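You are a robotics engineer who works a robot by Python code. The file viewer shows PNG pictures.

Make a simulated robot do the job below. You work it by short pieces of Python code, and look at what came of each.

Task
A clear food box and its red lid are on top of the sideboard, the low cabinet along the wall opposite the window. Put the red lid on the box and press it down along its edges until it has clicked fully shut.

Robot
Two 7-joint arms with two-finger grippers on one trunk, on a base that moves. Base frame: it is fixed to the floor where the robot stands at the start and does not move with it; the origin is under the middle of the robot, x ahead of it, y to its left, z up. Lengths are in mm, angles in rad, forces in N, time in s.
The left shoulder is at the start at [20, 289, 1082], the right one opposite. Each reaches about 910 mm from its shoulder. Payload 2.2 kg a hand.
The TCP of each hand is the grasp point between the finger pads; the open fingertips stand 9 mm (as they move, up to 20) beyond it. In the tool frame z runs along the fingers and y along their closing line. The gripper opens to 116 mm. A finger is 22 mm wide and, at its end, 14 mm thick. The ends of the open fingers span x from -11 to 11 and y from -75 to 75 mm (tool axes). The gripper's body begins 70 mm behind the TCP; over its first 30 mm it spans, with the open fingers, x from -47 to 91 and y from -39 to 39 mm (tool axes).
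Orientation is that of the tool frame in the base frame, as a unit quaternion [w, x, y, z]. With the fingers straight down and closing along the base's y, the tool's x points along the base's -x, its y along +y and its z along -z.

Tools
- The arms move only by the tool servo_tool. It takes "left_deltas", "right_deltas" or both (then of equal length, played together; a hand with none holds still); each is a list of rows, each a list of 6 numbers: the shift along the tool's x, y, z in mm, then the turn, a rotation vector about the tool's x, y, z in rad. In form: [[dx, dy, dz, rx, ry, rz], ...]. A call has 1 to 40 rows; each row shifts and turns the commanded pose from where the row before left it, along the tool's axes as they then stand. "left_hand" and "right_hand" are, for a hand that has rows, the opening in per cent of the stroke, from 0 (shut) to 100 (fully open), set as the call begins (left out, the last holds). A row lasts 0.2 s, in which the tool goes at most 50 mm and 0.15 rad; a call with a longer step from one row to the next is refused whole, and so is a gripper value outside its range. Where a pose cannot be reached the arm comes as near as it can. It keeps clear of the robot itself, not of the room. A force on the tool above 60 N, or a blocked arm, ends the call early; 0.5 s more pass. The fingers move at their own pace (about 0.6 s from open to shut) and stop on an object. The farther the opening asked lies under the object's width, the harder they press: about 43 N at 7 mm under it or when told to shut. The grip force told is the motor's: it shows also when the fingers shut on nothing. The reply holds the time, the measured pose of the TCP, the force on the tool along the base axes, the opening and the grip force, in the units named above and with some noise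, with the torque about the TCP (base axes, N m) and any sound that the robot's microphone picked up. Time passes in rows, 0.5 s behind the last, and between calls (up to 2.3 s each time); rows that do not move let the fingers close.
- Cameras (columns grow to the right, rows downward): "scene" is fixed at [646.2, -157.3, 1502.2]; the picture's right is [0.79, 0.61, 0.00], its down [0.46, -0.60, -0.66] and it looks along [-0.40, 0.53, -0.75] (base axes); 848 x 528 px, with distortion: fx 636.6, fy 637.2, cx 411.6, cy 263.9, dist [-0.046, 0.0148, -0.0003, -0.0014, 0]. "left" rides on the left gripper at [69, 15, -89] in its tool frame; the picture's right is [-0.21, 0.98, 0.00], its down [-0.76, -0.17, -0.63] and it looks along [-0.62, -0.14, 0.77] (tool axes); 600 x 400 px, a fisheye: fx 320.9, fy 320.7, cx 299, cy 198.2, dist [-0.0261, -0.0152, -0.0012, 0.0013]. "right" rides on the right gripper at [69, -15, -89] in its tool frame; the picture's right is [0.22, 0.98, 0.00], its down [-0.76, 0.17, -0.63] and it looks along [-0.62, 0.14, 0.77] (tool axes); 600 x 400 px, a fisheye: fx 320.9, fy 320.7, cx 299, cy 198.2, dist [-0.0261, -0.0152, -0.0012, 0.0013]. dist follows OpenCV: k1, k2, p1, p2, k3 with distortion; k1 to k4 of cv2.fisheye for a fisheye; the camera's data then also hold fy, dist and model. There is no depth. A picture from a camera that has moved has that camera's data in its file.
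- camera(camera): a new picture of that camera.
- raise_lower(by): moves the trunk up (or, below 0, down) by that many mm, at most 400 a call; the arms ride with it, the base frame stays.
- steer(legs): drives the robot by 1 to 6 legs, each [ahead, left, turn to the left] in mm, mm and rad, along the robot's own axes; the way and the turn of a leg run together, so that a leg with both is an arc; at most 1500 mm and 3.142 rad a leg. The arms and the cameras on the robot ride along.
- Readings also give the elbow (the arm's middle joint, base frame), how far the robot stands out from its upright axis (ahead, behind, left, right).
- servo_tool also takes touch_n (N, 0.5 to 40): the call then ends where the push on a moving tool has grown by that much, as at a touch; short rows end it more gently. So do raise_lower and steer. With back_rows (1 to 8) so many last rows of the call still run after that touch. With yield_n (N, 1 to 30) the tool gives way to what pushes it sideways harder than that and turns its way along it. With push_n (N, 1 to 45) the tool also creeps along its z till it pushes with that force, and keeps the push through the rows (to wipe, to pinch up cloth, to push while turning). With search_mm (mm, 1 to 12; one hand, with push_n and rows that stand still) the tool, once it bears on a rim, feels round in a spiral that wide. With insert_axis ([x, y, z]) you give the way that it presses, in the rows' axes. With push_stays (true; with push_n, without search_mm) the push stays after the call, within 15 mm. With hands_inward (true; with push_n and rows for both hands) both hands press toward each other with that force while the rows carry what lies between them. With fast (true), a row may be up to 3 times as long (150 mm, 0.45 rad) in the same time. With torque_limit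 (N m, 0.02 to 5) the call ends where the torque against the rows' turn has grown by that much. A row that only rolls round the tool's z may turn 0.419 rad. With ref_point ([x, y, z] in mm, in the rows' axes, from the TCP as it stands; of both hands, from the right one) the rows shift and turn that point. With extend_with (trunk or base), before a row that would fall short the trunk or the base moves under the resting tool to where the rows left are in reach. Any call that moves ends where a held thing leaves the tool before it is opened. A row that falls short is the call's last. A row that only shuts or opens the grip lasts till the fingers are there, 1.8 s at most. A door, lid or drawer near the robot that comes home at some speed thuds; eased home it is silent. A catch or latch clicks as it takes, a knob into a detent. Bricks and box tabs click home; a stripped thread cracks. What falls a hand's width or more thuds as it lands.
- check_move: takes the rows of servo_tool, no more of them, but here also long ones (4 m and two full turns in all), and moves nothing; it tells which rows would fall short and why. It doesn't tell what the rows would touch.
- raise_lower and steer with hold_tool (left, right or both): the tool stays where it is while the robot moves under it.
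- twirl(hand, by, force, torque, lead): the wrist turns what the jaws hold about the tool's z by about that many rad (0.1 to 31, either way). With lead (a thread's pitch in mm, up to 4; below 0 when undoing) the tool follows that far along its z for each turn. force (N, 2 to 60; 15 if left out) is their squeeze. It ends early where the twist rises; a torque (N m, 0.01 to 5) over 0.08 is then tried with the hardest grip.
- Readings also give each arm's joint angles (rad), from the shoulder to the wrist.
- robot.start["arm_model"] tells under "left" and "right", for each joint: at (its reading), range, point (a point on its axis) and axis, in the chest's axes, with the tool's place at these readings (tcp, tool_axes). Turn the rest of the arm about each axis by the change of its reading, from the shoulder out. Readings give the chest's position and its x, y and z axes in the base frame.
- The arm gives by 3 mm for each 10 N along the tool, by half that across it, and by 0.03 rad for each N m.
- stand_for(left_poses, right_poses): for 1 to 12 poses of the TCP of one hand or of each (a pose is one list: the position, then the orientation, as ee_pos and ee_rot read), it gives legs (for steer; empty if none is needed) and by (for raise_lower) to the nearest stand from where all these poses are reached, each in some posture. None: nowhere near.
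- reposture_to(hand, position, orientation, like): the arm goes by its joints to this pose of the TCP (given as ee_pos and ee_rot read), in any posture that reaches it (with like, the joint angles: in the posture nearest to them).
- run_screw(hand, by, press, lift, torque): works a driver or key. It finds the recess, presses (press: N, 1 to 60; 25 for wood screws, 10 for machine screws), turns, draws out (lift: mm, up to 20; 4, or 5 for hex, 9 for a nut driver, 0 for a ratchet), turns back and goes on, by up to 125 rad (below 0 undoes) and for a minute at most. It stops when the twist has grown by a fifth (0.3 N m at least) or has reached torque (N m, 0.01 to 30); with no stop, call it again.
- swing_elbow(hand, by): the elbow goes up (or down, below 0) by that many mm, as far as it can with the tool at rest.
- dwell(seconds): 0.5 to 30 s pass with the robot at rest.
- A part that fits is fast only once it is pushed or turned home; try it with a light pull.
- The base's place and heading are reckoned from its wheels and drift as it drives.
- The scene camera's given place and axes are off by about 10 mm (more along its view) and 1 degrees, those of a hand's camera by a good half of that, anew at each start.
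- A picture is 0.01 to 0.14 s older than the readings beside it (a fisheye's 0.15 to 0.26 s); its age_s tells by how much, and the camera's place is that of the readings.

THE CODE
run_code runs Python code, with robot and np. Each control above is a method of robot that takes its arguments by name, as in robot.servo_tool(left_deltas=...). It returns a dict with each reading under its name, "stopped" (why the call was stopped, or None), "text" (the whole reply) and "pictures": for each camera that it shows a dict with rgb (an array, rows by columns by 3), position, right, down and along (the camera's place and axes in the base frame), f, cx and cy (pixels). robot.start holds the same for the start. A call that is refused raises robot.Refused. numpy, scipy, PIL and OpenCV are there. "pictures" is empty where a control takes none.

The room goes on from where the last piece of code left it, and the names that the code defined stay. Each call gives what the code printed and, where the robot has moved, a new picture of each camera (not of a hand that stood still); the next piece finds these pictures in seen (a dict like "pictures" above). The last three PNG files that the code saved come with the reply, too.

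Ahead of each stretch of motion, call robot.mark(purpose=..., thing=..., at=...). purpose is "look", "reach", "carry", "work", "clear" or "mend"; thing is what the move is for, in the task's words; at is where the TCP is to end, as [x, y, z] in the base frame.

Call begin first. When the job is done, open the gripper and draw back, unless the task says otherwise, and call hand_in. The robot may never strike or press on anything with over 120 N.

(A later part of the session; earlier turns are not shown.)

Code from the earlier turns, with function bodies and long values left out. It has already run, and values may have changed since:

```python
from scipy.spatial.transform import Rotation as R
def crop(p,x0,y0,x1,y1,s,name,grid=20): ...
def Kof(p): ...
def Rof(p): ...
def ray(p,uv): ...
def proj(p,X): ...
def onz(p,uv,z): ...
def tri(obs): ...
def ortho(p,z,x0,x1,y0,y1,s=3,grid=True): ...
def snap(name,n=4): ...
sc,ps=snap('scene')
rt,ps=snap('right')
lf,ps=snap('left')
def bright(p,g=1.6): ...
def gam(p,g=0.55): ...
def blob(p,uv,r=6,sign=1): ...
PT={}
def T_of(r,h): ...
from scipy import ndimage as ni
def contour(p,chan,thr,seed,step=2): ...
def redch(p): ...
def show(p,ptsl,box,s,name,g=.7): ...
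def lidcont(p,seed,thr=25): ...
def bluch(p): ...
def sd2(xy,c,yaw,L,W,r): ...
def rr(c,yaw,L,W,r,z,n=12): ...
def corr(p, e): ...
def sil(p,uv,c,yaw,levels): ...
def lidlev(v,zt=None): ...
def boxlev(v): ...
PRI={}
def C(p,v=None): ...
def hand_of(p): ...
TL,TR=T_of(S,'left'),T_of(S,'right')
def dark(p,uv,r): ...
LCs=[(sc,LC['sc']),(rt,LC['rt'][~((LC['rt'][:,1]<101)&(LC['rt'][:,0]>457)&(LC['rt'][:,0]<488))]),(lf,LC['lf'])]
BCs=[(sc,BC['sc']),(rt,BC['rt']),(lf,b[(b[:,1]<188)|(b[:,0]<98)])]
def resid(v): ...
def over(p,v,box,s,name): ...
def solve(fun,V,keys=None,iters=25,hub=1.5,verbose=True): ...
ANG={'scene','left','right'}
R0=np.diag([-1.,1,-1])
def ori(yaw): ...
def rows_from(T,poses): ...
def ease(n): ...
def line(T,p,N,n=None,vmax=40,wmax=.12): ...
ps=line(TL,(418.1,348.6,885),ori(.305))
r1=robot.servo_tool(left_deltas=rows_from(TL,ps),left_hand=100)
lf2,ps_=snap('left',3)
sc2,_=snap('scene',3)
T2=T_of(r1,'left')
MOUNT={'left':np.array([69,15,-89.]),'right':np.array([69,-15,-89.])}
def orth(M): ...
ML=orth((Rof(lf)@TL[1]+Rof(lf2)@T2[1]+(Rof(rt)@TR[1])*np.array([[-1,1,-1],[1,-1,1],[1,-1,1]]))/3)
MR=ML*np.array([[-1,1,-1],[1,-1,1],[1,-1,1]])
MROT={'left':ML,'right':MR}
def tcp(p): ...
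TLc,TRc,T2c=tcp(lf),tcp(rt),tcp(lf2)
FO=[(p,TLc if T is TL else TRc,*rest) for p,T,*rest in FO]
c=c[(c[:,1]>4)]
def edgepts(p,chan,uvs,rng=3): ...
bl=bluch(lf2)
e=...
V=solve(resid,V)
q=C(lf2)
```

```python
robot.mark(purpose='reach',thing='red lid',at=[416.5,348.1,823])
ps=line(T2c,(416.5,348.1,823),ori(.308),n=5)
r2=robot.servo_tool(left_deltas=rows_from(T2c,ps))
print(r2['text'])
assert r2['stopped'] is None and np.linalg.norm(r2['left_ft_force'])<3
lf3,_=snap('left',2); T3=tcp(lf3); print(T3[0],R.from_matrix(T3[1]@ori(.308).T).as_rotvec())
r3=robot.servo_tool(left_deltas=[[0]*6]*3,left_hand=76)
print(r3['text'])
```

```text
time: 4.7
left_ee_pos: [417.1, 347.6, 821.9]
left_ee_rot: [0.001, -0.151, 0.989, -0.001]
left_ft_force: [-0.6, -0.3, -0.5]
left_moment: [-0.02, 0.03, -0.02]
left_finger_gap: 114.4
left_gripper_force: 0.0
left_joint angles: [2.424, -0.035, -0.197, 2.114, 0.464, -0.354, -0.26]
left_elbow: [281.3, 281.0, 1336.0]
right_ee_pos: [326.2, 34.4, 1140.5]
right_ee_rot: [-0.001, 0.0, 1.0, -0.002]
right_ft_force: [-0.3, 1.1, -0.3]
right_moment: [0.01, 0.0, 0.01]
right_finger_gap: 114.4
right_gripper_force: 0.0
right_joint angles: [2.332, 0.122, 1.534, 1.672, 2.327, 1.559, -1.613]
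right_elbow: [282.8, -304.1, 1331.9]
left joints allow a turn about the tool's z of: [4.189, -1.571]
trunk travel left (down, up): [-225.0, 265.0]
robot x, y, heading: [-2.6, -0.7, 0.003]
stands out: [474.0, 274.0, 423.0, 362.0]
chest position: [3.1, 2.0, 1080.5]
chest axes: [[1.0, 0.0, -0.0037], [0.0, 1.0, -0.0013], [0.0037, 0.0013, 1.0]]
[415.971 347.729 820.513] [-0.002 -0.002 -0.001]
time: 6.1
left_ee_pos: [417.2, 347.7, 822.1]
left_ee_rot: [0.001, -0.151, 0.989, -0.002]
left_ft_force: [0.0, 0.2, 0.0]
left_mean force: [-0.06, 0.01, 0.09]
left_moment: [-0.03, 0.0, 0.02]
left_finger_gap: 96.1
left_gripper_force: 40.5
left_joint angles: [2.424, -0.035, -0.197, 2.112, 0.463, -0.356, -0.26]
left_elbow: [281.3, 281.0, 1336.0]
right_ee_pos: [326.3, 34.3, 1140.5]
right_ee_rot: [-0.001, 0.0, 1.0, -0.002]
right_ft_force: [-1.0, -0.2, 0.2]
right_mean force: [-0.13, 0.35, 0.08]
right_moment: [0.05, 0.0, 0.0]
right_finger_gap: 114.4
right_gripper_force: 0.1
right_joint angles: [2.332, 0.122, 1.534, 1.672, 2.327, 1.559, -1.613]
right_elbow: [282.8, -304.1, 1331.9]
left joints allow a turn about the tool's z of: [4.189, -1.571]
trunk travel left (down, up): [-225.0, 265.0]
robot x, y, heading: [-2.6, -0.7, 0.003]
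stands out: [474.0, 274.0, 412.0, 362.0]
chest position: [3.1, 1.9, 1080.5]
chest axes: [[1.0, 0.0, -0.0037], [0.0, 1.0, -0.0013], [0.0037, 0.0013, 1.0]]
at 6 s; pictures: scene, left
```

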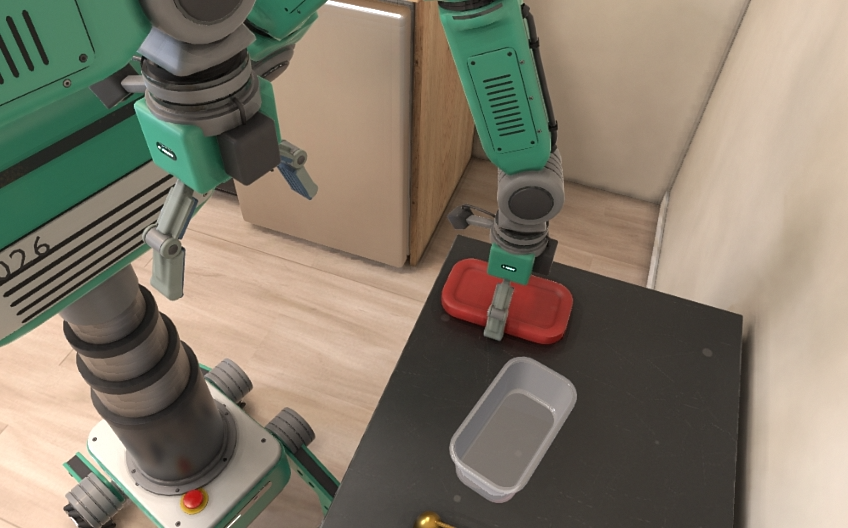

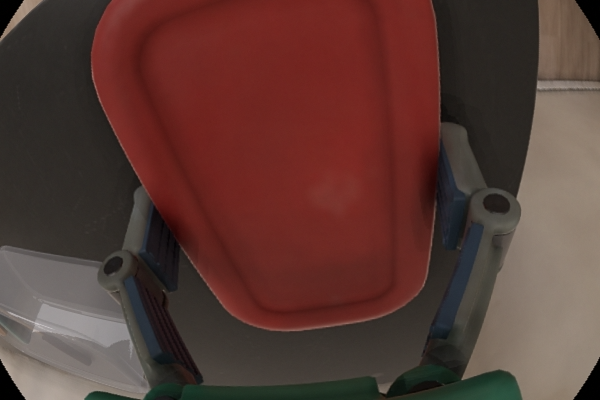

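```python
lf4,_=snap('left',3); sc4,_=snap('scene',3); T4=tcp(lf4); print(T4[0],R.from_matrix(T4[1]@ori(.308).T).as_rotvec())
def inframe(p,t,M):
    # camera expressed in a frame with origin t, axes M
    q=dict(p); q['position']=(p['position']-t)@M; q['right'],q['down'],q['along']=Rof(p)@M; return q
def lidpose(v,pre='m'): return np.array([v[pre+'x'],v[pre+'y'],v[pre+'z']]),R.from_euler('xyz',[v[pre+'ra'],v[pre+'pa'],v[pre+'ya']]).as_matrix()
def lidsil(q,uv,T,v): return sil(inframe(q,*T),uv,(0,0),0,lidlev(v,0))
def inb(c): return c[(c[:,1]>4)&(c[:,0]>4)&(c[:,0]<595)&(c[:,1]<395)]
c3=inb(lidcont(lf3,(280,100)))[::2]; c4=inb(lidcont(lf4,(280,100)))[::2]
for p,c in ((lf3,c3),(lf4,c4)):
    v=dict(V,mx=V['lx'],my=V['ly'],mz=V['lz'],mra=0,mpa=0,mya=V['la'])
    v=solve(lambda v:{'l':lidsil(C(p),c,lidpose(v),v)/.7},v,['mx','my','mz','mra','mpa','mya'])
    T=tcp(p); t,M=lidpose(v); print('in tool',(t-T[0])@T[1],R.from_matrix(R0.T@T[1].T@M).as_rotvec())
show(lf4,[c4],(0,0,600,400),3,'a.png')
crop(gam(sc4,.8),430,240,590,355,8,'b.png',10)
```

```text
[416.098 347.856 820.751] [-0.003 -0.001 -0.001]
4 {'l': 0.55}
mx=416.6±0.1  my=348.2±0.1  mz=825.7±0.0  mra=-0.0010±0.0020  mpa=-0.0074±0.0009  mya=0.3097±0.0008
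in tool [-0.708  0.214 -5.233] [ 0.002 -0.006  0.003]
4 {'l': 0.61}
mx=417.2±0.1  my=348.3±0.1  mz=827.1±0.0  mra=-0.0103±0.0020  mpa=-0.0070±0.0009  mya=0.3095±0.0008
in tool [-1.159  0.081 -6.315] [-0.007 -0.007  0.003]
at 6 s; pictures: a.png, b.png
```

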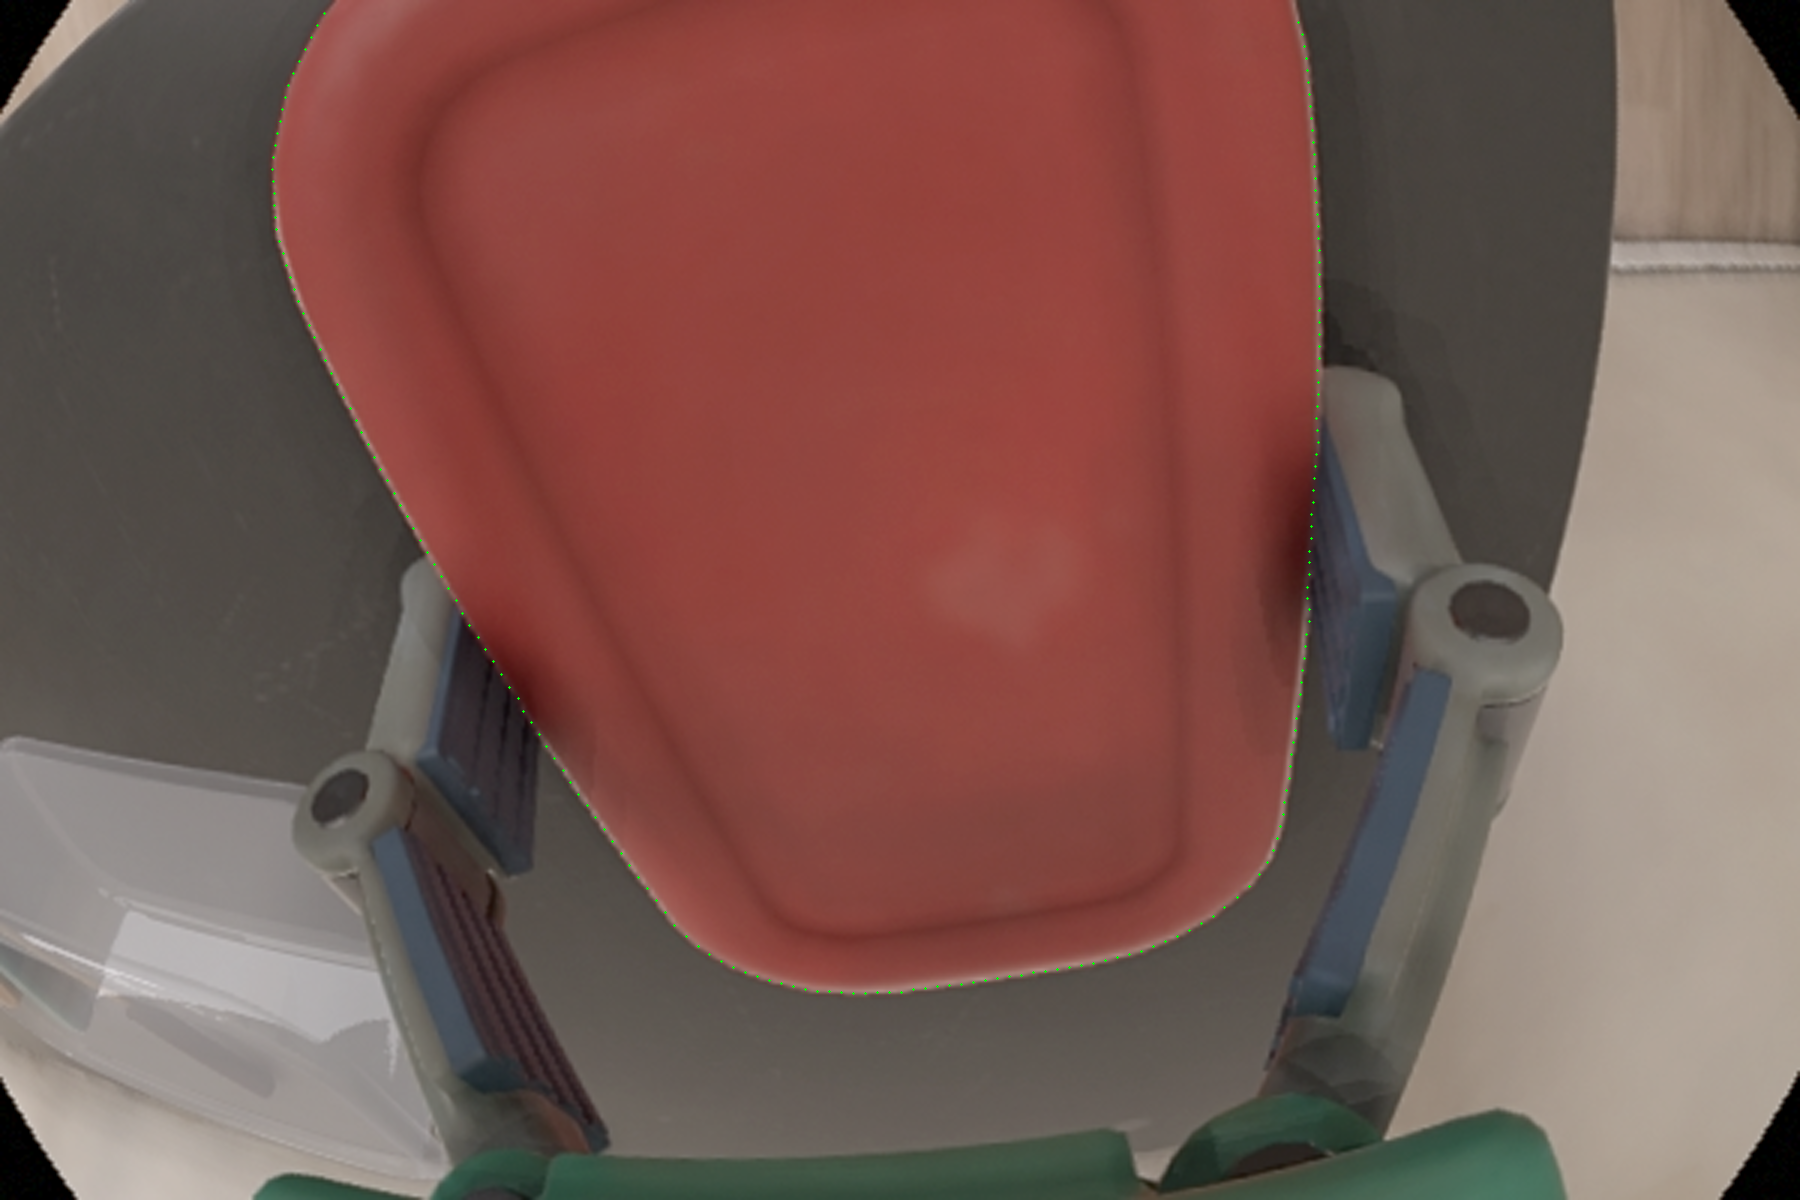

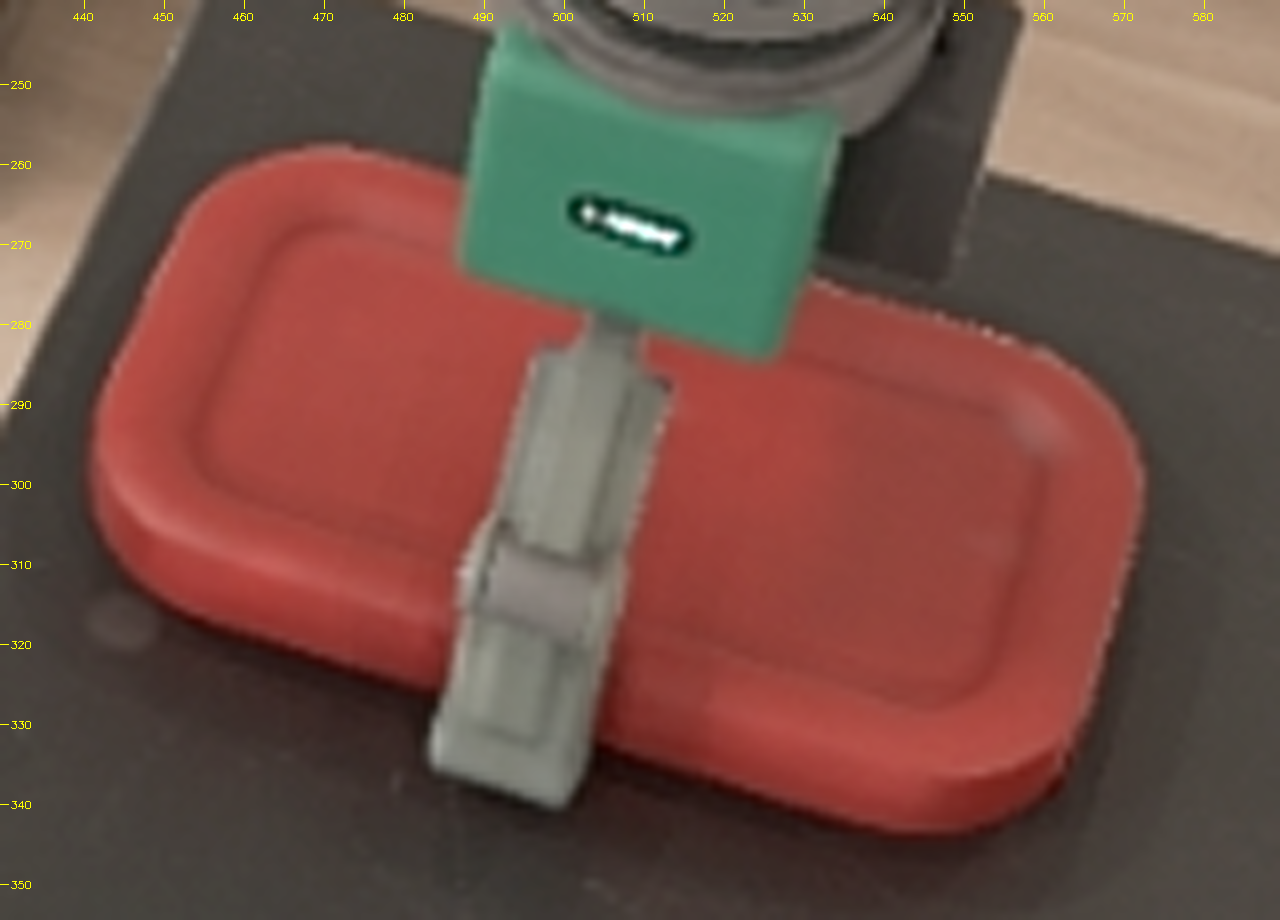

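```python
yawB=V['ba']-np.pi-0.003
Nf=ori(yawB); pf=np.array([V['bx'],V['by'],0])-Nf@np.array([-1.0,0.1,0]); pf[2]=893
Tn=(np.array([416.5,347.9,822.5]),ori(.307))
n=28; ps=[]
sm=lambda s:(lambda u:0.5-0.5*np.cos(np.pi*u))(np.clip(s,0,1))
for i in range(1,n+1):
    s=sm((i-3)/(n-3)); z=Tn[0][2]+(908-Tn[0][2])*sm(i/8)-(908-pf[2])*sm((i-20)/8)
    xy=Tn[0][:2]+(pf[:2]-Tn[0][:2])*s
    ps.append((np.r_[xy,z],ori(.307+(yawB-.307)*s)))
rows=rows_from(Tn,ps)
print(np.abs(np.array(rows)).max(0),[ (int(p[0][0]),int(p[0][1]),int(p[0][2])) for p in ps[:12]])
ck=robot.check_move(left_deltas=rows); print(ck['text'])
assert 'every row' in ck['text']
robot.mark(purpose='carry',thing='red lid',at=[float(pf[0]),float(pf[1]),862.])
r5=robot.servo_tool(left_deltas=rows); print(r5['text']); CMD=ps[-1]; print(CMD[0])
```

```text
[11.887  8.284 16.36   0.     0.     0.115] [(416, 347, 825), (416, 347, 835), (416, 347, 848), (416, 347, 865), (418, 345, 881), (420, 342, 895), (423, 337, 904), (427, 332, 908), (431, 325, 908), (436, 318, 908), (442, 309, 908), (448, 300, 908)]
every row is in reach
time: 12.1
left_ee_pos: [528.9, 184.1, 893.2]
left_ee_rot: [0.001, 0.689, 0.724, 0.001]
left_ft_force: [-0.1, -0.4, -0.6]
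left_moment: [0.01, -0.04, 0.03]
left_finger_gap: 96.1
left_gripper_force: 40.5
left_joint angles: [2.407, -0.065, 0.223, 1.674, -0.154, -0.735, -1.199]
left_elbow: [284.1, 259.0, 1332.6]
right_ee_pos: [326.5, 34.0, 1140.4]
right_ee_rot: [-0.001, 0.0, 1.0, -0.002]
right_ft_force: [-0.1, 0.1, -1.4]
right_moment: [-0.02, -0.01, 0.0]
right_finger_gap: 114.4
right_gripper_force: 0.0
right_joint angles: [2.332, 0.122, 1.534, 1.672, 2.327, 1.559, -1.611]
right_elbow: [282.8, -304.1, 1331.9]
left joints allow a turn about the tool's z of: [2.443, -1.222]
trunk travel left (down, up): [-225.0, 265.0]
robot x, y, heading: [-2.6, -0.7, 0.003]
stands out: [595.0, 274.0, 350.0, 362.0]
chest position: [5.1, 0.5, 1082.0]
chest axes: [[1.0, 0.0, -0.0043], [0.0, 1.0, -0.0007], [0.0043, 0.0007, 1.0]]
[528.472 183.1   893.   ]
at 12 s; pictures: scene, left
```

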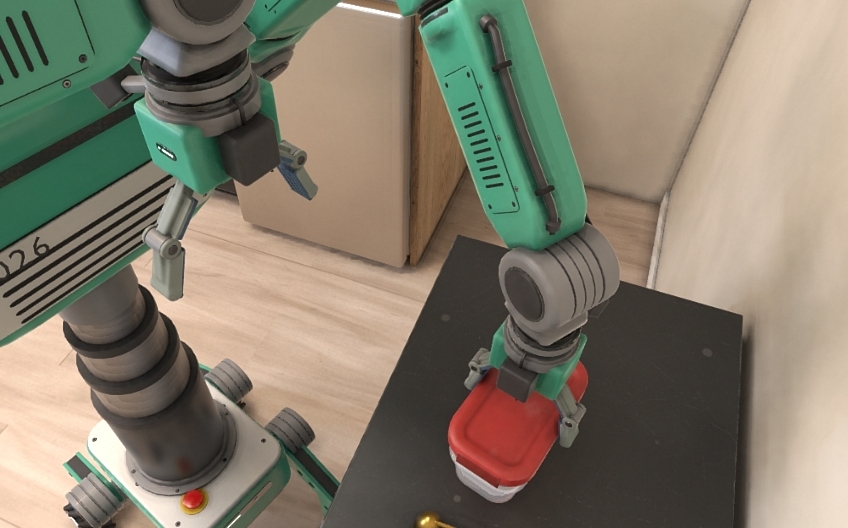

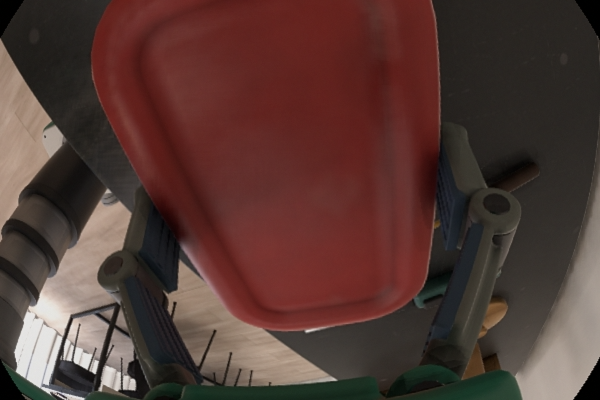

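```python
lf5,_=snap('left',3); sc5,_=snap('scene',4); rt5,_=snap('right',4); T5=tcp(lf5); print(T5[0],R.from_matrix(T5[1]@CMD[1].T).as_rotvec(),tcp(rt5)[0],TRc[0])
cs=lidcont(sc5,(500,440),40); cs2=lidcont(sc5,(578,380),40); cr=lidcont(rt5,(340,205),22); cl=inb(lidcont(lf5,(280,100),20))[::2]
show(sc5,[cs,cs2],(435,345,605,515),6,'a.png'); show(rt5,[cr],(290,135,440,255),8,'b.png',.55); show(lf5,[cl],(0,0,600,400),2,'c.png',.6);
```

```text
[529.97  183.359 893.171] [-0.004 -0.002  0.001] [ 325.563   34.348 1140.268] [ 325.66    34.705 1140.653]
at 12 s; pictures: a.png, b.png, c.png
```

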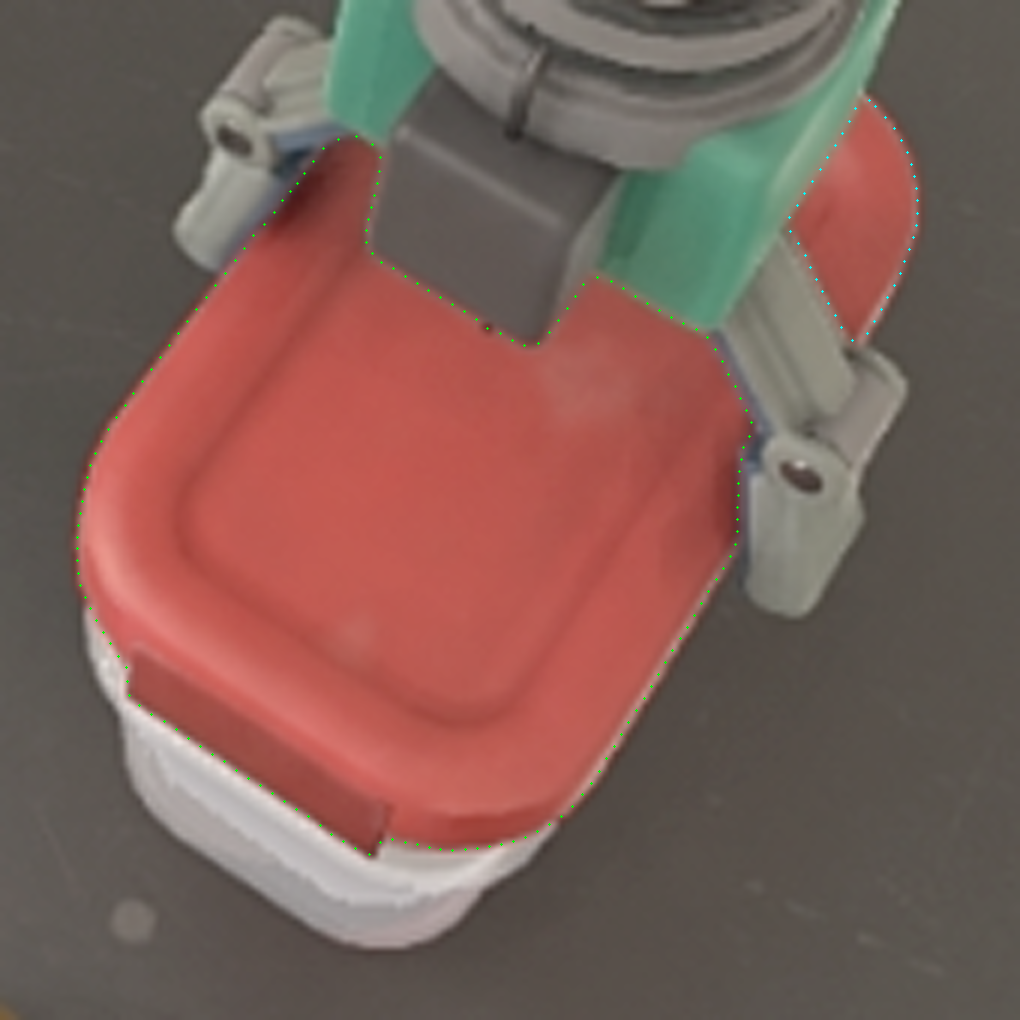

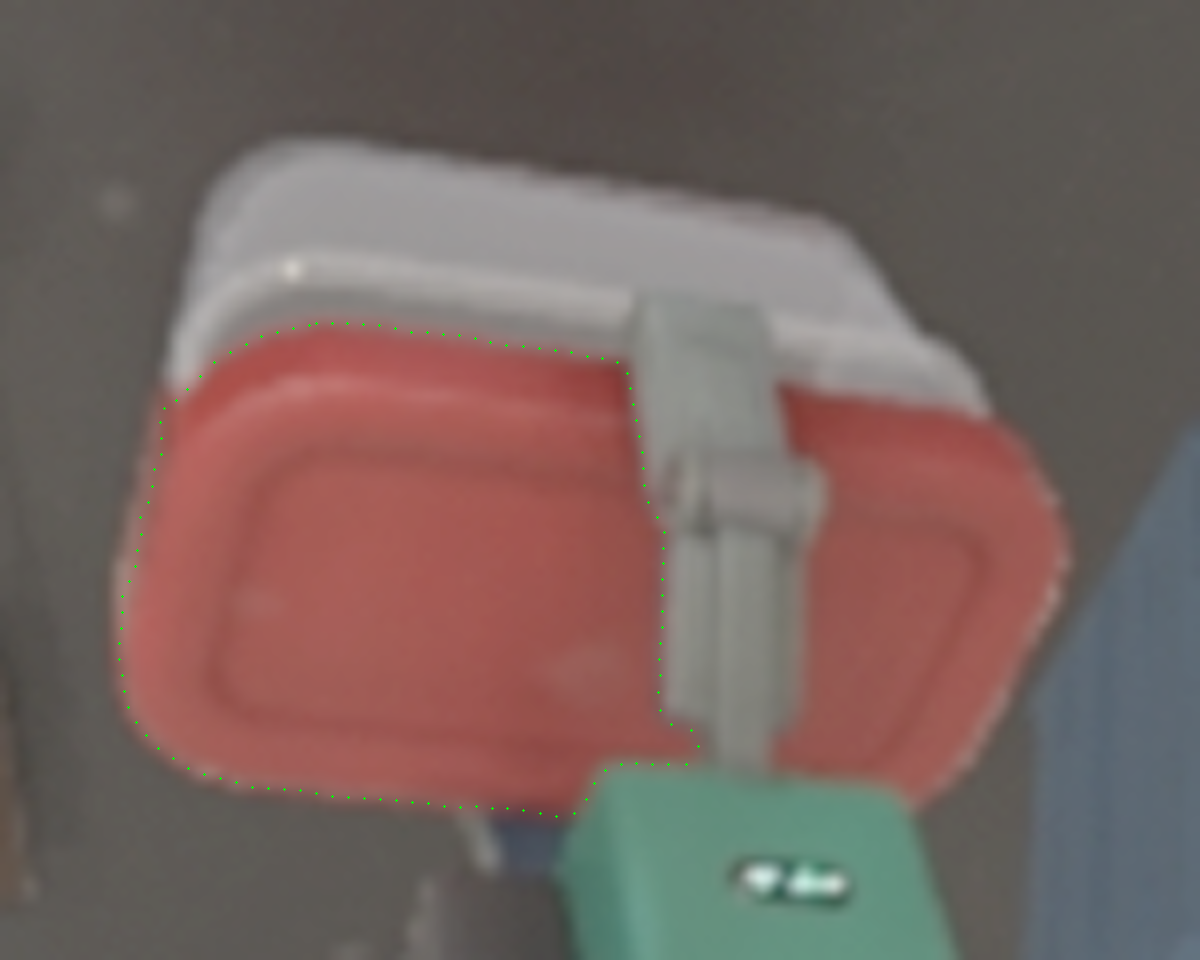

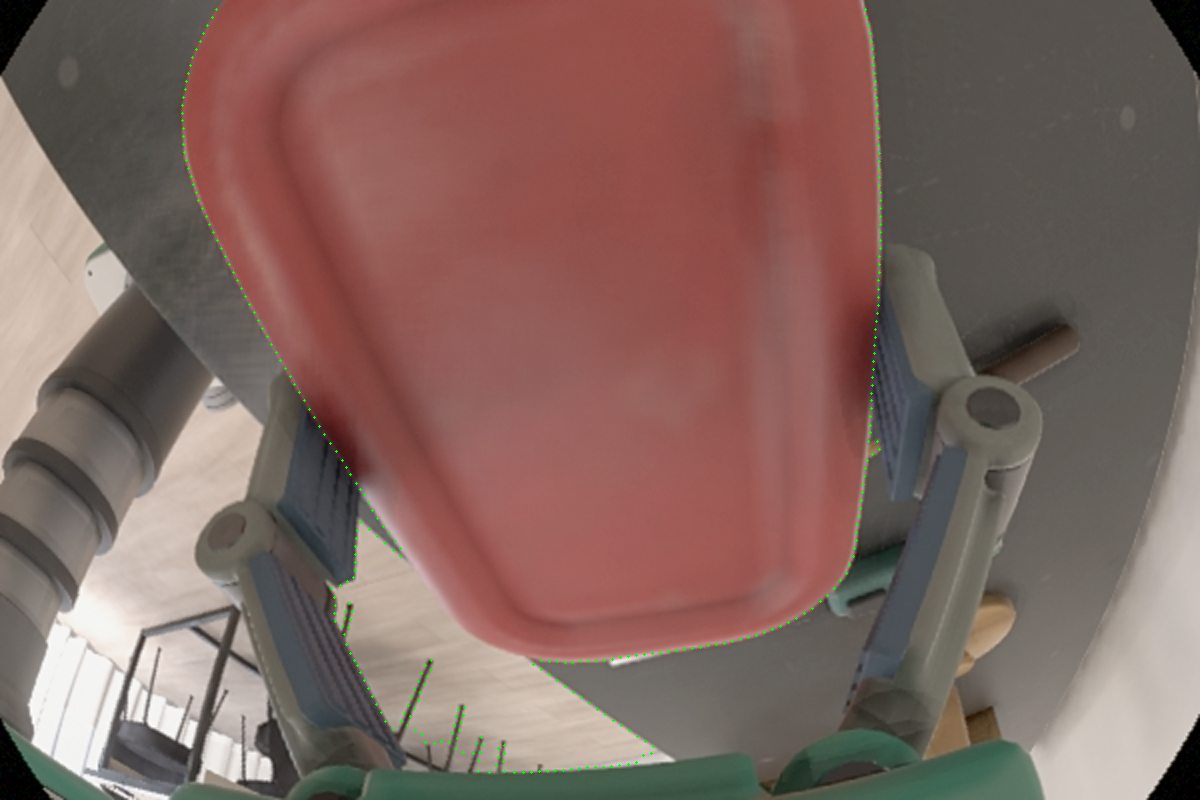

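```python
cr2=lidcont(rt5,(405,205),22)
def keep(c,f): return c[np.array([f(u,v) for u,v in c])]
cs_k=np.vstack([keep(cs,lambda u,v:(u<474 and v<453 and v>385) or (u>501 and v>440)),keep(cs2,lambda u,v:u>581 and v<399)])
cr_k=np.vstack([keep(cr,lambda u,v:(u<365 and v<182 and u>313) or (u<345 and v>200)),keep(cr2,lambda u,v:(u>392 and v<190) or (u>407))])
cl_k=keep(cl,lambda u,v:(v<185) or (u>310 and v<326 and (v<130 or v>250 )and u>340))
bl=bluch(rt5)
br5=np.vstack([edgepts(rt5,bl,[(311.3,178),(315,161),(320,154.5),(328,152),(362,157),(393,162.5),(403,176),(409,178.5),(412,183)])])
# right picture offset from the box outline of the first picture
rt5['off']='pa'; lf2['off']='pb'; lf3['off']='pc'; lf5['off']='pd'; lf['off']='pe'
for o in ('pa','pb','pc','pd','pe'):
    ANG.add(o)
    for i in range(6):
        V[f'{o}{i}']=0; PRI[f'{o}{i}']=(0,(0.4 if i<3 else .0015) if o=='pa' else (1.3 if i<3 else .003))
def C(p,v=None):
    v=V if v is None else v
    e=np.array([v[f"{p['name']}{i}"] for i in range(6)])
    if 'off' in p: e=e+np.array([v[f"{p['off']}{i}"] for i in range(6)])
    return corr(p,e)
LCs=LCs[:4]+[(lf3,c3[::2])]; BCs=BCs[:4]+[(rt5,br5)]
PT['s1']=PT['s1'][:2]+[(lf5,blob(lf5,(34,36),9)),(rt5,blob(rt5,(445,101),4))]; PT['s1'][0]=(sc,blob(sc5,(444.6,317.4),6))
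PT['s8']=PT['s8'][:3]+[(lf5,blob(lf5,(563.7,59),8))]
PT['s2']=PT['s2'][:2]+[(rt5,blob(rt5,(304,159.5),4))]
PT['s4']=PT['s4'][:2]+[(rt5,blob(rt5,(333,253.6),4))] if False else PT['s4'][:2]
V.update(mx=528.6,my=182.1,mz=899,mra=0,mpa=0,mya=yawB)
HV=[(sc5,cs_k),(rt5,cr_k),(lf5,cl_k[::2])]
def resid2(v):
    o=resid(v); T=lidpose(v)
    o['hov']=np.concatenate([lidsil(C(p,v),c,T,v) for p,c in HV])/1.0
    return o
V=solve(resid2,V,['mx','my','mz','mra','mpa','mya'])
V=solve(resid2,V)
print('lid - box',V['mx']-V['bx'],V['my']-V['by'],V['mz']-V['bz'],V['mya']+np.pi-V['ba'])
def over2(p,v,box,s,name,extra=[],pre='m'):
    q=C(p,v); t,M=lidpose(v,pre)
    return show(p,[proj(q,rr((0,0),0,v['lL'],v['lW'],v['lr'],-2)@M.T+t),proj(q,rr((v['bx'],v['by']),v['ba'],v['bL'],v['bW'],v['br'],v['bz'])),proj(q,rr((0,0),0,v['lL'],v['lW'],v['lr'],-v['lh'])@M.T+t)]+extra,box,s,name,.6)
over2(sc5,V,(435,345,605,515),6,'a.png',[cs_k]); over2(rt5,V,(290,135,440,255),8,'b.png',[cr_k,br5]); over2(lf5,V,(0,0,600,400),2,'c.png');
```

```text
3 {'pri': 0.59, 'pt': 48.25, 'fo': 0.29, 'lid': 2.4, 'box': 0.47, 'hov': 0.72}
mx=529.7±0.1  my=183.1±0.2  mz=899.8±0.1  mra=-0.0060±0.0052  mpa=-0.0170±0.0020  mya=-1.5317±0.0019
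14 {'pri': 0.88, 'pt': 43.45, 'fo': 0.25, 'lid': 0.19, 'box': 0.48, 'hov': 0.29}
tz=801.8±1.9  lx=416.8±0.7  ly=347.5±0.6  la=0.3079±0.0032  lL=170.4±0.5  lW=97.9±0.3  lr=30.6±0.4  lz=827.1±1.8  lh=16.1±0.5  bx=529.7±0.9  by=180.9±0.6  ba=1.6243±0.0038  bL=163.2±0.6  bW=90.7±0.4  br=26.5±0.8  bz=860.5±1.8  be=3.7±0.6  bt=6.0±0.7  bdr=1.8±1.3  hx=12.3±0.9  hy=60.5±0.6  hz=-37.4±1.8  fx=10.8±0.6  fy=65.5±0.7  fz=8.7±1.6  left0=-0.7±0.8  left1=-1.8±1.2  left2=3.9±1.5  left3=-0.0073±0.0024  left4=0.0146±0.0027  left5=0.0037±0.0027  right0=3.5±0.7  right1=-1.5±1.2  right2=-8.6±1.6  right3=-0.0103±0.0024  right4=0.0029±0.0022  right5=0.0063±0.0023  scene0=-3.3±1.9  scene1=0.2±1.7  scene2=10.4±2.2  scene3=-0.0020±0.0023  scene4=-0.0026±0.0027  scene5=-0.0262±0.0022  pa0=0.2±0.4  pa1=-0.2±0.4  pa2=0.1±0.4  pa3=0.0008±0.0009  pa4=0.0008±0.0009  pa5=-0.0009±0.0014  pb0=0.3±0.8  pb1=-1.2±0.8  pb2=2.0±0.8  pb3=-0.0028±0.0023  pb4=-0.0019±0.0022  pb5=0.0003±0.0020  pc0=-0.1±0.8  pc1=1.3±0.8  pc2=-1.0±0.8  pc3=0.0027±0.0023  pc4=-0.0011±0.0024  pc5=0.0014±0.0025  pd0=-0.2±1.0  pd1=-0.7±0.9  pd2=-0.1±0.8  pd3=0.0002±0.0027  pd4=0.0014±0.0026  pd5=-0.0109±0.0031  pe0=-0.1±0.8  pe1=0.4±0.9  pe2=-0.1±0.9  pe3=-0.0009±0.0022  pe4=0.0030±0.0022  pe5=0.0040±0.0022  mx=529.7±0.8  my=182.7±0.6  mz=899.0±1.8  mra=-0.0123±0.0073  mpa=-0.0049±0.0036  mya=-1.5138±0.0039
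lid - box -0.01737318461778159 1.869599423051028 38.49812109018421 0.0034461150729625523
at 12 s; pictures: a.png, b.png, c.png
```

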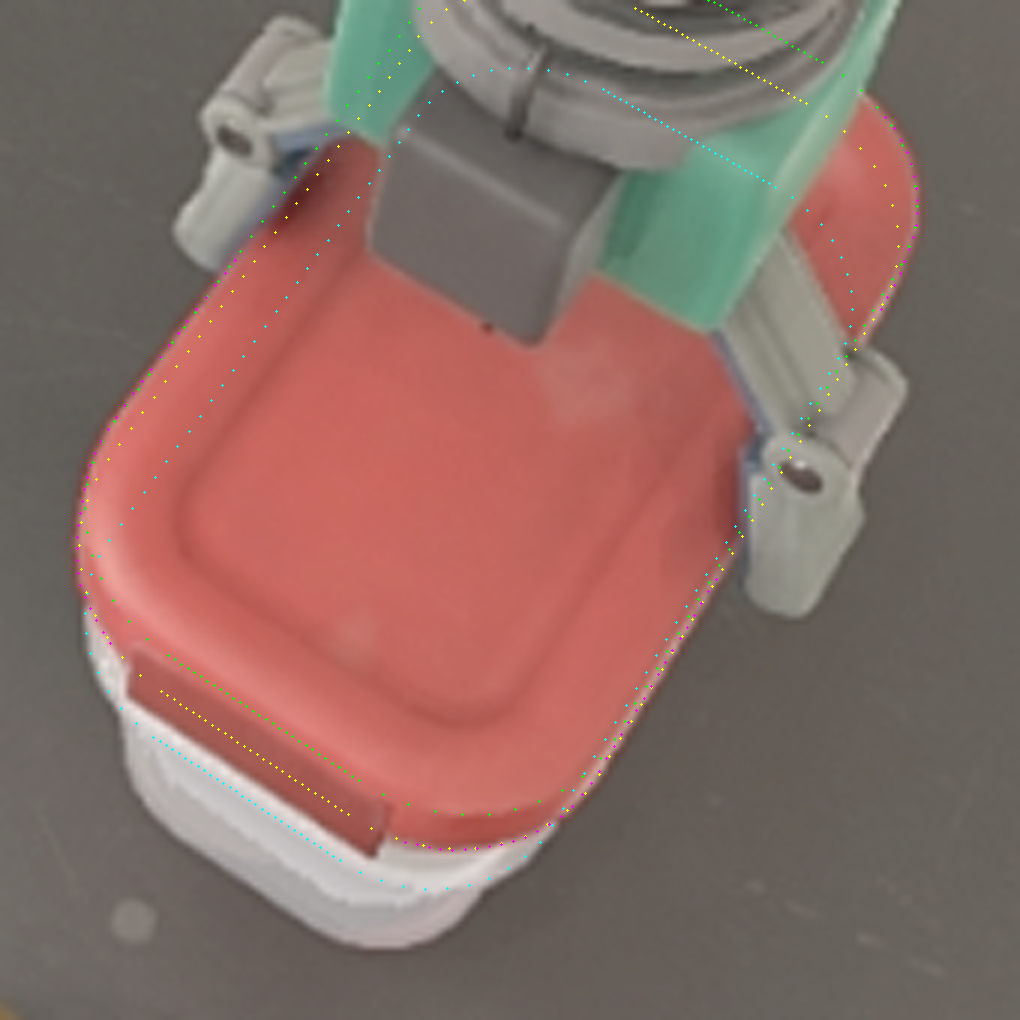

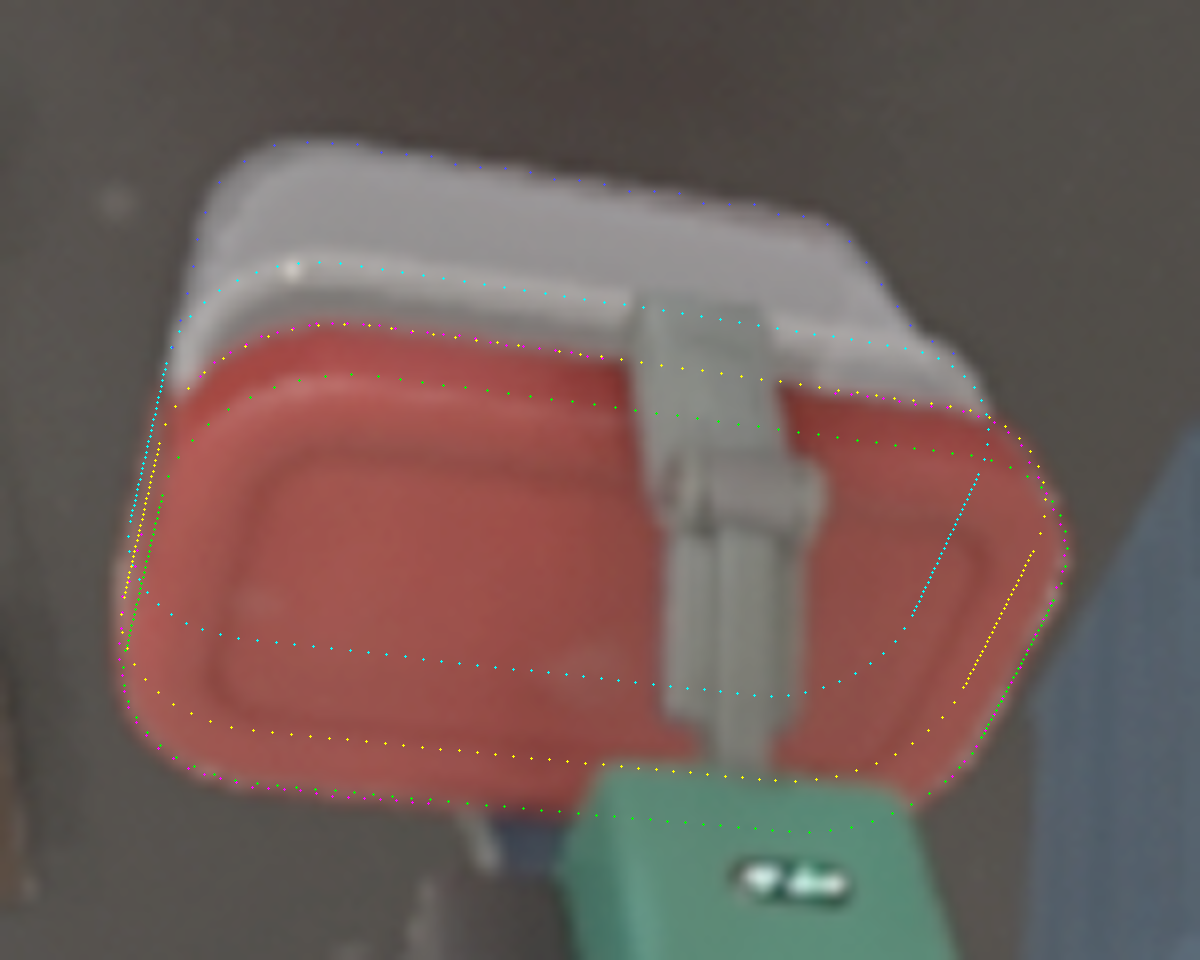

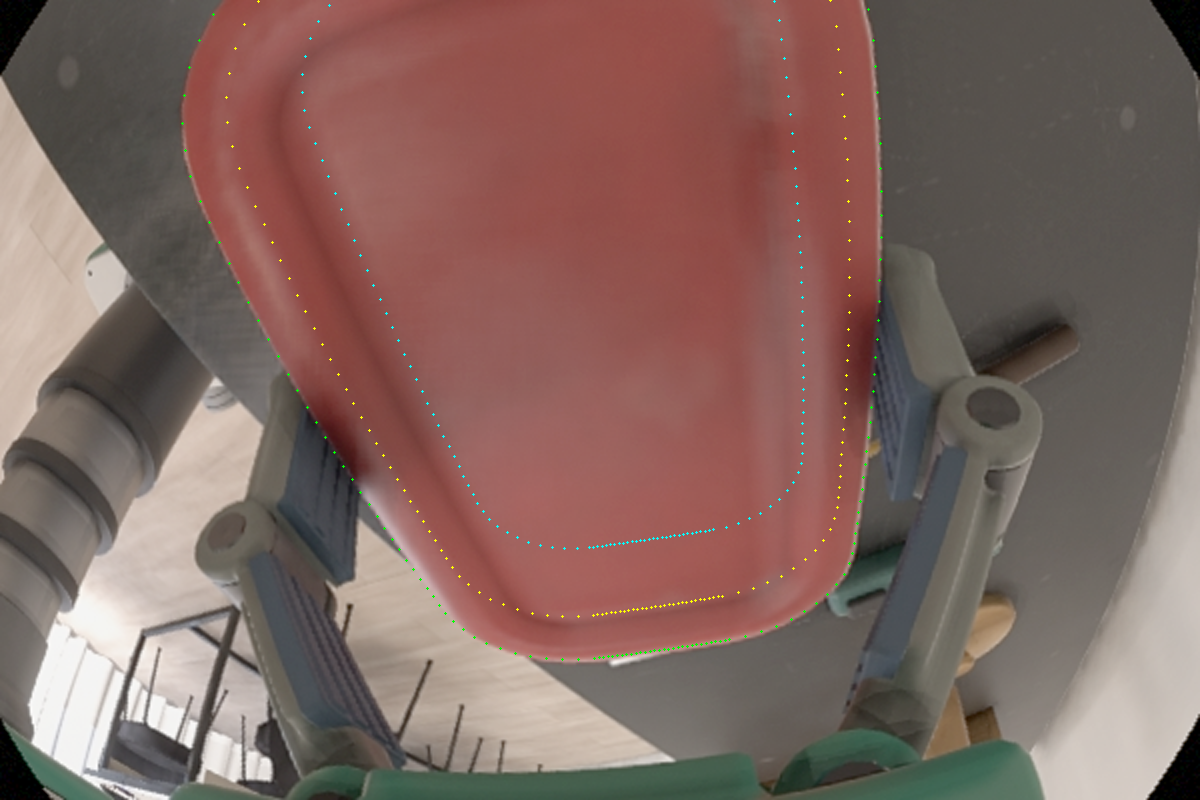

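```python
print(onz(C(lf5),[PT['s8'][3][1],PT['s1'][2][1]],V['tz']),V['s4x'],V['s4y'],V['s8x'],V['s8y'],V['s1x'],V['s1y'])
o=PT['s8'].pop(); PT['s4'].append(o)
V=solve(resid2,V)
print(resid(V)['pt'].reshape(-1,2).T)
print('lid - box',V['mx']-V['bx'],V['my']-V['by'],V['mz']-V['bz'],V['mya']+np.pi-V['ba'])
# cross-check: scene and right only, lid level
v=solve(lambda v:{'h':np.concatenate([lidsil(C(p,v),c,lidpose(v),v) for p,c in HV[:2]])},dict(V,mra=0,mpa=0),['mx','my','mz','mya'])
print('lid - box',v['mx']-V['bx'],v['my']-V['by'],v['mz']-V['bz'],v['mya']+np.pi-V['ba'])
t,M=lidpose(V); print('in tool',(t-T5[0])@T5[1],R.from_matrix(M@R.from_euler('z',-V['mya']).as_matrix()).as_rotvec())
```

```text
[[727.246 207.    801.778]
 [362.443 280.246 801.778]] 734.1135302306315 202.1238686010362 670.727079030543 289.46201889349794 363.0706178460573 280.1969091206571
3 {'pri': 0.68, 'pt': 0.29, 'fo': 0.22, 'lid': 0.16, 'box': 0.46, 'hov': 0.19}
tz=800.8±2.0  lx=416.1±0.7  ly=348.2±0.5  la=0.3070±0.0032  lL=169.8±0.5  lW=97.5±0.3  lr=30.8±0.4  lz=827.2±2.0  lh=16.7±0.5  bx=528.8±0.8  by=181.6±0.6  ba=1.6224±0.0037  bL=163.6±0.6  bW=90.6±0.4  br=26.8±0.8  bz=859.6±2.0  be=3.8±0.7  bt=6.2±0.7  bdr=2.2±1.3  hx=11.9±0.9  hy=60.4±0.6  hz=-37.1±1.9  fx=10.7±0.5  fy=65.2±0.7  fz=8.6±1.7  left0=-0.4±0.8  left1=-1.0±1.3  left2=4.2±1.6  left3=-0.0037±0.0022  left4=0.0147±0.0026  left5=0.0075±0.0025  right0=3.2±0.7  right1=-1.0±1.3  right2=-8.0±1.6  right3=-0.0069±0.0023  right4=0.0048±0.0021  right5=0.0086±0.0023  scene0=-4.7±1.8  scene1=1.1±1.8  scene2=12.1±2.2  scene3=-0.0004±0.0022  scene4=-0.0010±0.0026  scene5=-0.0259±0.0021  pa0=-0.0±0.4  pa1=0.0±0.4  pa2=-0.0±0.4  pa3=-0.0002±0.0009  pa4=0.0001±0.0009  pa5=-0.0003±0.0014  pb0=0.6±0.8  pb1=-1.6±0.8  pb2=2.1±0.8  pb3=-0.0017±0.0022  pb4=-0.0013±0.0021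  pb5=-0.0014±0.0019  pc0=0.3±0.8  pc1=0.5±0.8  pc2=-1.3±0.8  pc3=0.0012±0.0022  pc4=-0.0005±0.0024  pc5=0.0003±0.0024  pd0=-0.8±1.0  pd1=0.7±0.9  pd2=-0.2±0.8  pd3=0.0011±0.0027  pd4=0.0003±0.0024  pd5=0.0007±0.0022  pe0=-0.2±0.8  pe1=0.0±0.9  pe2=0.3±0.9  pe3=-0.0011±0.0022  pe4=0.0030±0.0021  pe5=0.0011±0.0020  mx=529.2±0.8  my=182.2±0.6  mz=900.3±1.9  mra=-0.0116±0.0074  mpa=-0.0064±0.0035  mya=-1.5241±0.0035
[[-0.245 -0.152 -0.058 -0.    -0.239 -0.086  0.353 -0.743  0.39   0.138 -0.457 -0.179  0.178 -0.251  0.111 -0.145 -0.208  0.254 -0.207 -0.065]
 [-0.28   0.472  0.143 -0.538  0.312  0.194 -0.514  0.219 -0.101  0.139  0.073  0.067  0.281  0.308  0.373 -0.222 -0.387 -0.19   0.215 -0.334]]
lid - box 0.40125157817942636 0.5491972558171483 40.711178135337946 -0.004951663601645784
1 {'h': 0.19}
mx=529.0±0.2  my=182.0±0.2  mz=900.5±0.3  mya=-1.5219±0.0037
lid - box 0.22790686589689813 0.34945122563215136 40.91125098483462 -0.002731638774120304
in tool [-1.198 -0.791 -7.119] [-0.007  0.011 -0.   ]
at 12 s; pictures: none, as the robot has not moved
```

```python
N6=R.from_rotvec([.004,-.006,.004]).as_matrix()@CMD[1]
p0=CMD[0]+[-.3,-.5,0]
ps=[(CMD[0]+[-.15,-.25,-4],R.from_rotvec([.002,-.003,.002]).as_matrix()@CMD[1])]+[(p0-[0,0,d],N6) for d in (9,13,16,19,22,24,26,28,30,32,34,36,38,40)]
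robot.mark(purpose='carry',thing='red lid',at=[528.2,182.6,858.])
r6=robot.servo_tool(left_deltas=rows_from(CMD,ps),touch_n=6); print(r6['text'])
```

```text
time: 15.2
left_ee_pos: [530.9, 183.4, 861.7]
left_ee_rot: [0.003, 0.69, 0.724, 0.003]
left_ft_force: [-0.6, 0.1, 3.1]
left_moment: [0.01, 0.07, 0.01]
left_finger_gap: 96.1
left_gripper_force: 40.1
left_joint angles: [2.349, -0.079, 0.215, 1.674, -0.162, -0.672, -1.189]
left_elbow: [299.6, 252.8, 1311.8]
right_ee_pos: [326.2, 33.8, 1140.5]
right_ee_rot: [-0.001, 0.0, 1.0, -0.002]
right_ft_force: [0.1, -0.2, -0.5]
right_moment: [-0.01, 0.02, 0.03]
right_finger_gap: 114.4
right_gripper_force: 0.0
right_joint angles: [2.332, 0.122, 1.534, 1.672, 2.327, 1.559, -1.611]
right_elbow: [282.8, -304.1, 1331.9]
left joints allow a turn about the tool's z of: [2.443, -1.222]
trunk travel left (down, up): [-226.0, 264.0]
robot x, y, heading: [-2.7, -0.7, 0.003]
stands out: [595.0, 274.0, 351.0, 363.0]
chest position: [4.0, 0.1, 1081.4]
chest axes: [[1.0, 0.0, -0.0037], [0.0, 1.0, -0.0006], [0.0037, 0.0006, 1.0]]
stopped in row 13 (left hand): the force on the tool changed by as much as was asked; the commanded pose now lies on the row's line, as far along as the tool got
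at 15 s; pictures: scene, left
```

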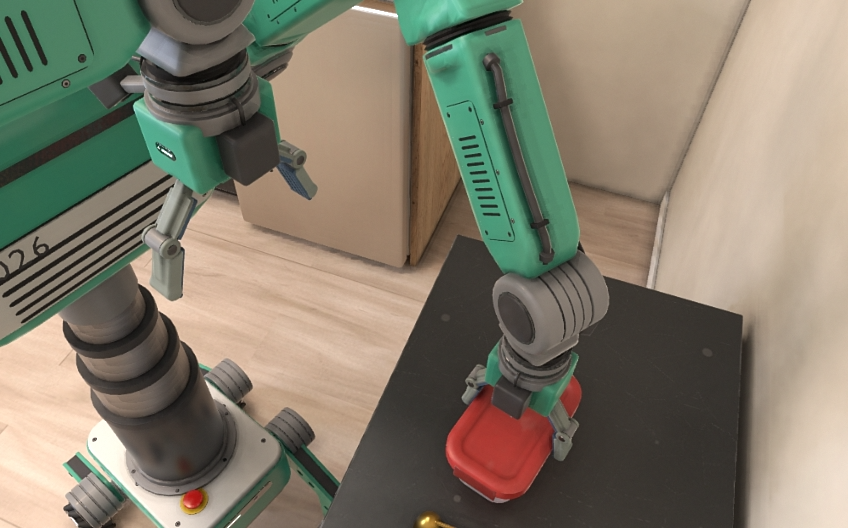

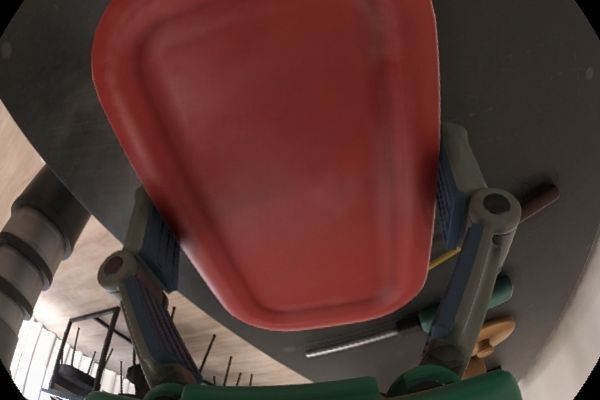

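```python
lf6,_=snap('left',3); sc6,_=snap('scene',4); rt6,_=snap('right',4); T6=tcp(lf6); print(T6[0],R.from_matrix(T6[1]@N6.T).as_rotvec())
rt6['off']='pa'
def allred(p,thr,box,minpx=60):
    rc=redch(p); m=np.zeros(rc.shape,bool); x0,y0,x1,y1=box; m[y0:y1,x0:x1]=rc[y0:y1,x0:x1]>thr
    lab,n=ni.label(m); out=[]
    for i in range(1,n+1):
        ys,xs=np.nonzero(lab==i)
        if len(ys)>minpx:
            k=len(ys)//2; out.append(contour(p,rc*ni.binary_dilation(lab==i,iterations=6),thr,(xs[k],ys[k])))
    return np.vstack(out)
def fitlid(views,v0,tols=(5,2,1.2)):
    v=dict(v0)
    for tol in tols:
        vv=[]
        for p,c in views:
            e=lidsil(C(p,v),c,lidpose(v),v); vv.append((p,c[abs(e)<tol]))
        v=solve(lambda v:{'h':np.concatenate([lidsil(C(p,v),c,lidpose(v),v)/.4 for p,c in vv])},v,['mx','my','mz','mra','mpa','mya'],verbose=(tol==tols[-1]),hub=1)
    t,M=lidpose(v)
    print('lid-box',np.round([v['mx']-V['bx'],v['my']-V['by'],v['mz']-V['bz']],2),'yaw',round(v['mya']+np.pi-V['ba'],4))
    for nm,q in (('-y end',(80,0,0)),('+y end',(-80,0,0)),('+x side',(0,45,0)),('-x side',(0,-45,0))): print(nm,round((t+M@q)[2]-V['bz'],2),end='; ')
    print(); return v,vv
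cs6=allred(sc6,40,(430,340,610,515)); cr6=allred(rt6,22,(290,140,440,260))
v6,vv=fitlid([(sc6,cs6),(rt6,cr6)],dict(V,mz=V['mz']-31.5))
over2(sc6,v6,(435,345,605,515),6,'a.png',[vv[0][1]]); over2(rt6,v6,(290,135,440,255),8,'b.png',[vv[1][1]]);
```

```text
[529.751 182.372 862.521] [-0.003 -0.002 -0.004]
2 {'h': 0.55}
mx=529.2±0.1  my=181.2±0.1  mz=869.1±0.1  mra=-0.0120±0.0031  mpa=0.0013±0.0022  mya=-1.5215±0.0016
lid-box [ 0.34 -0.37  9.52] yaw -0.0024
-y end 9.42; +y end 9.62; +x side 8.98; -x side 10.06;
at 15 s; pictures: a.png, b.png
```

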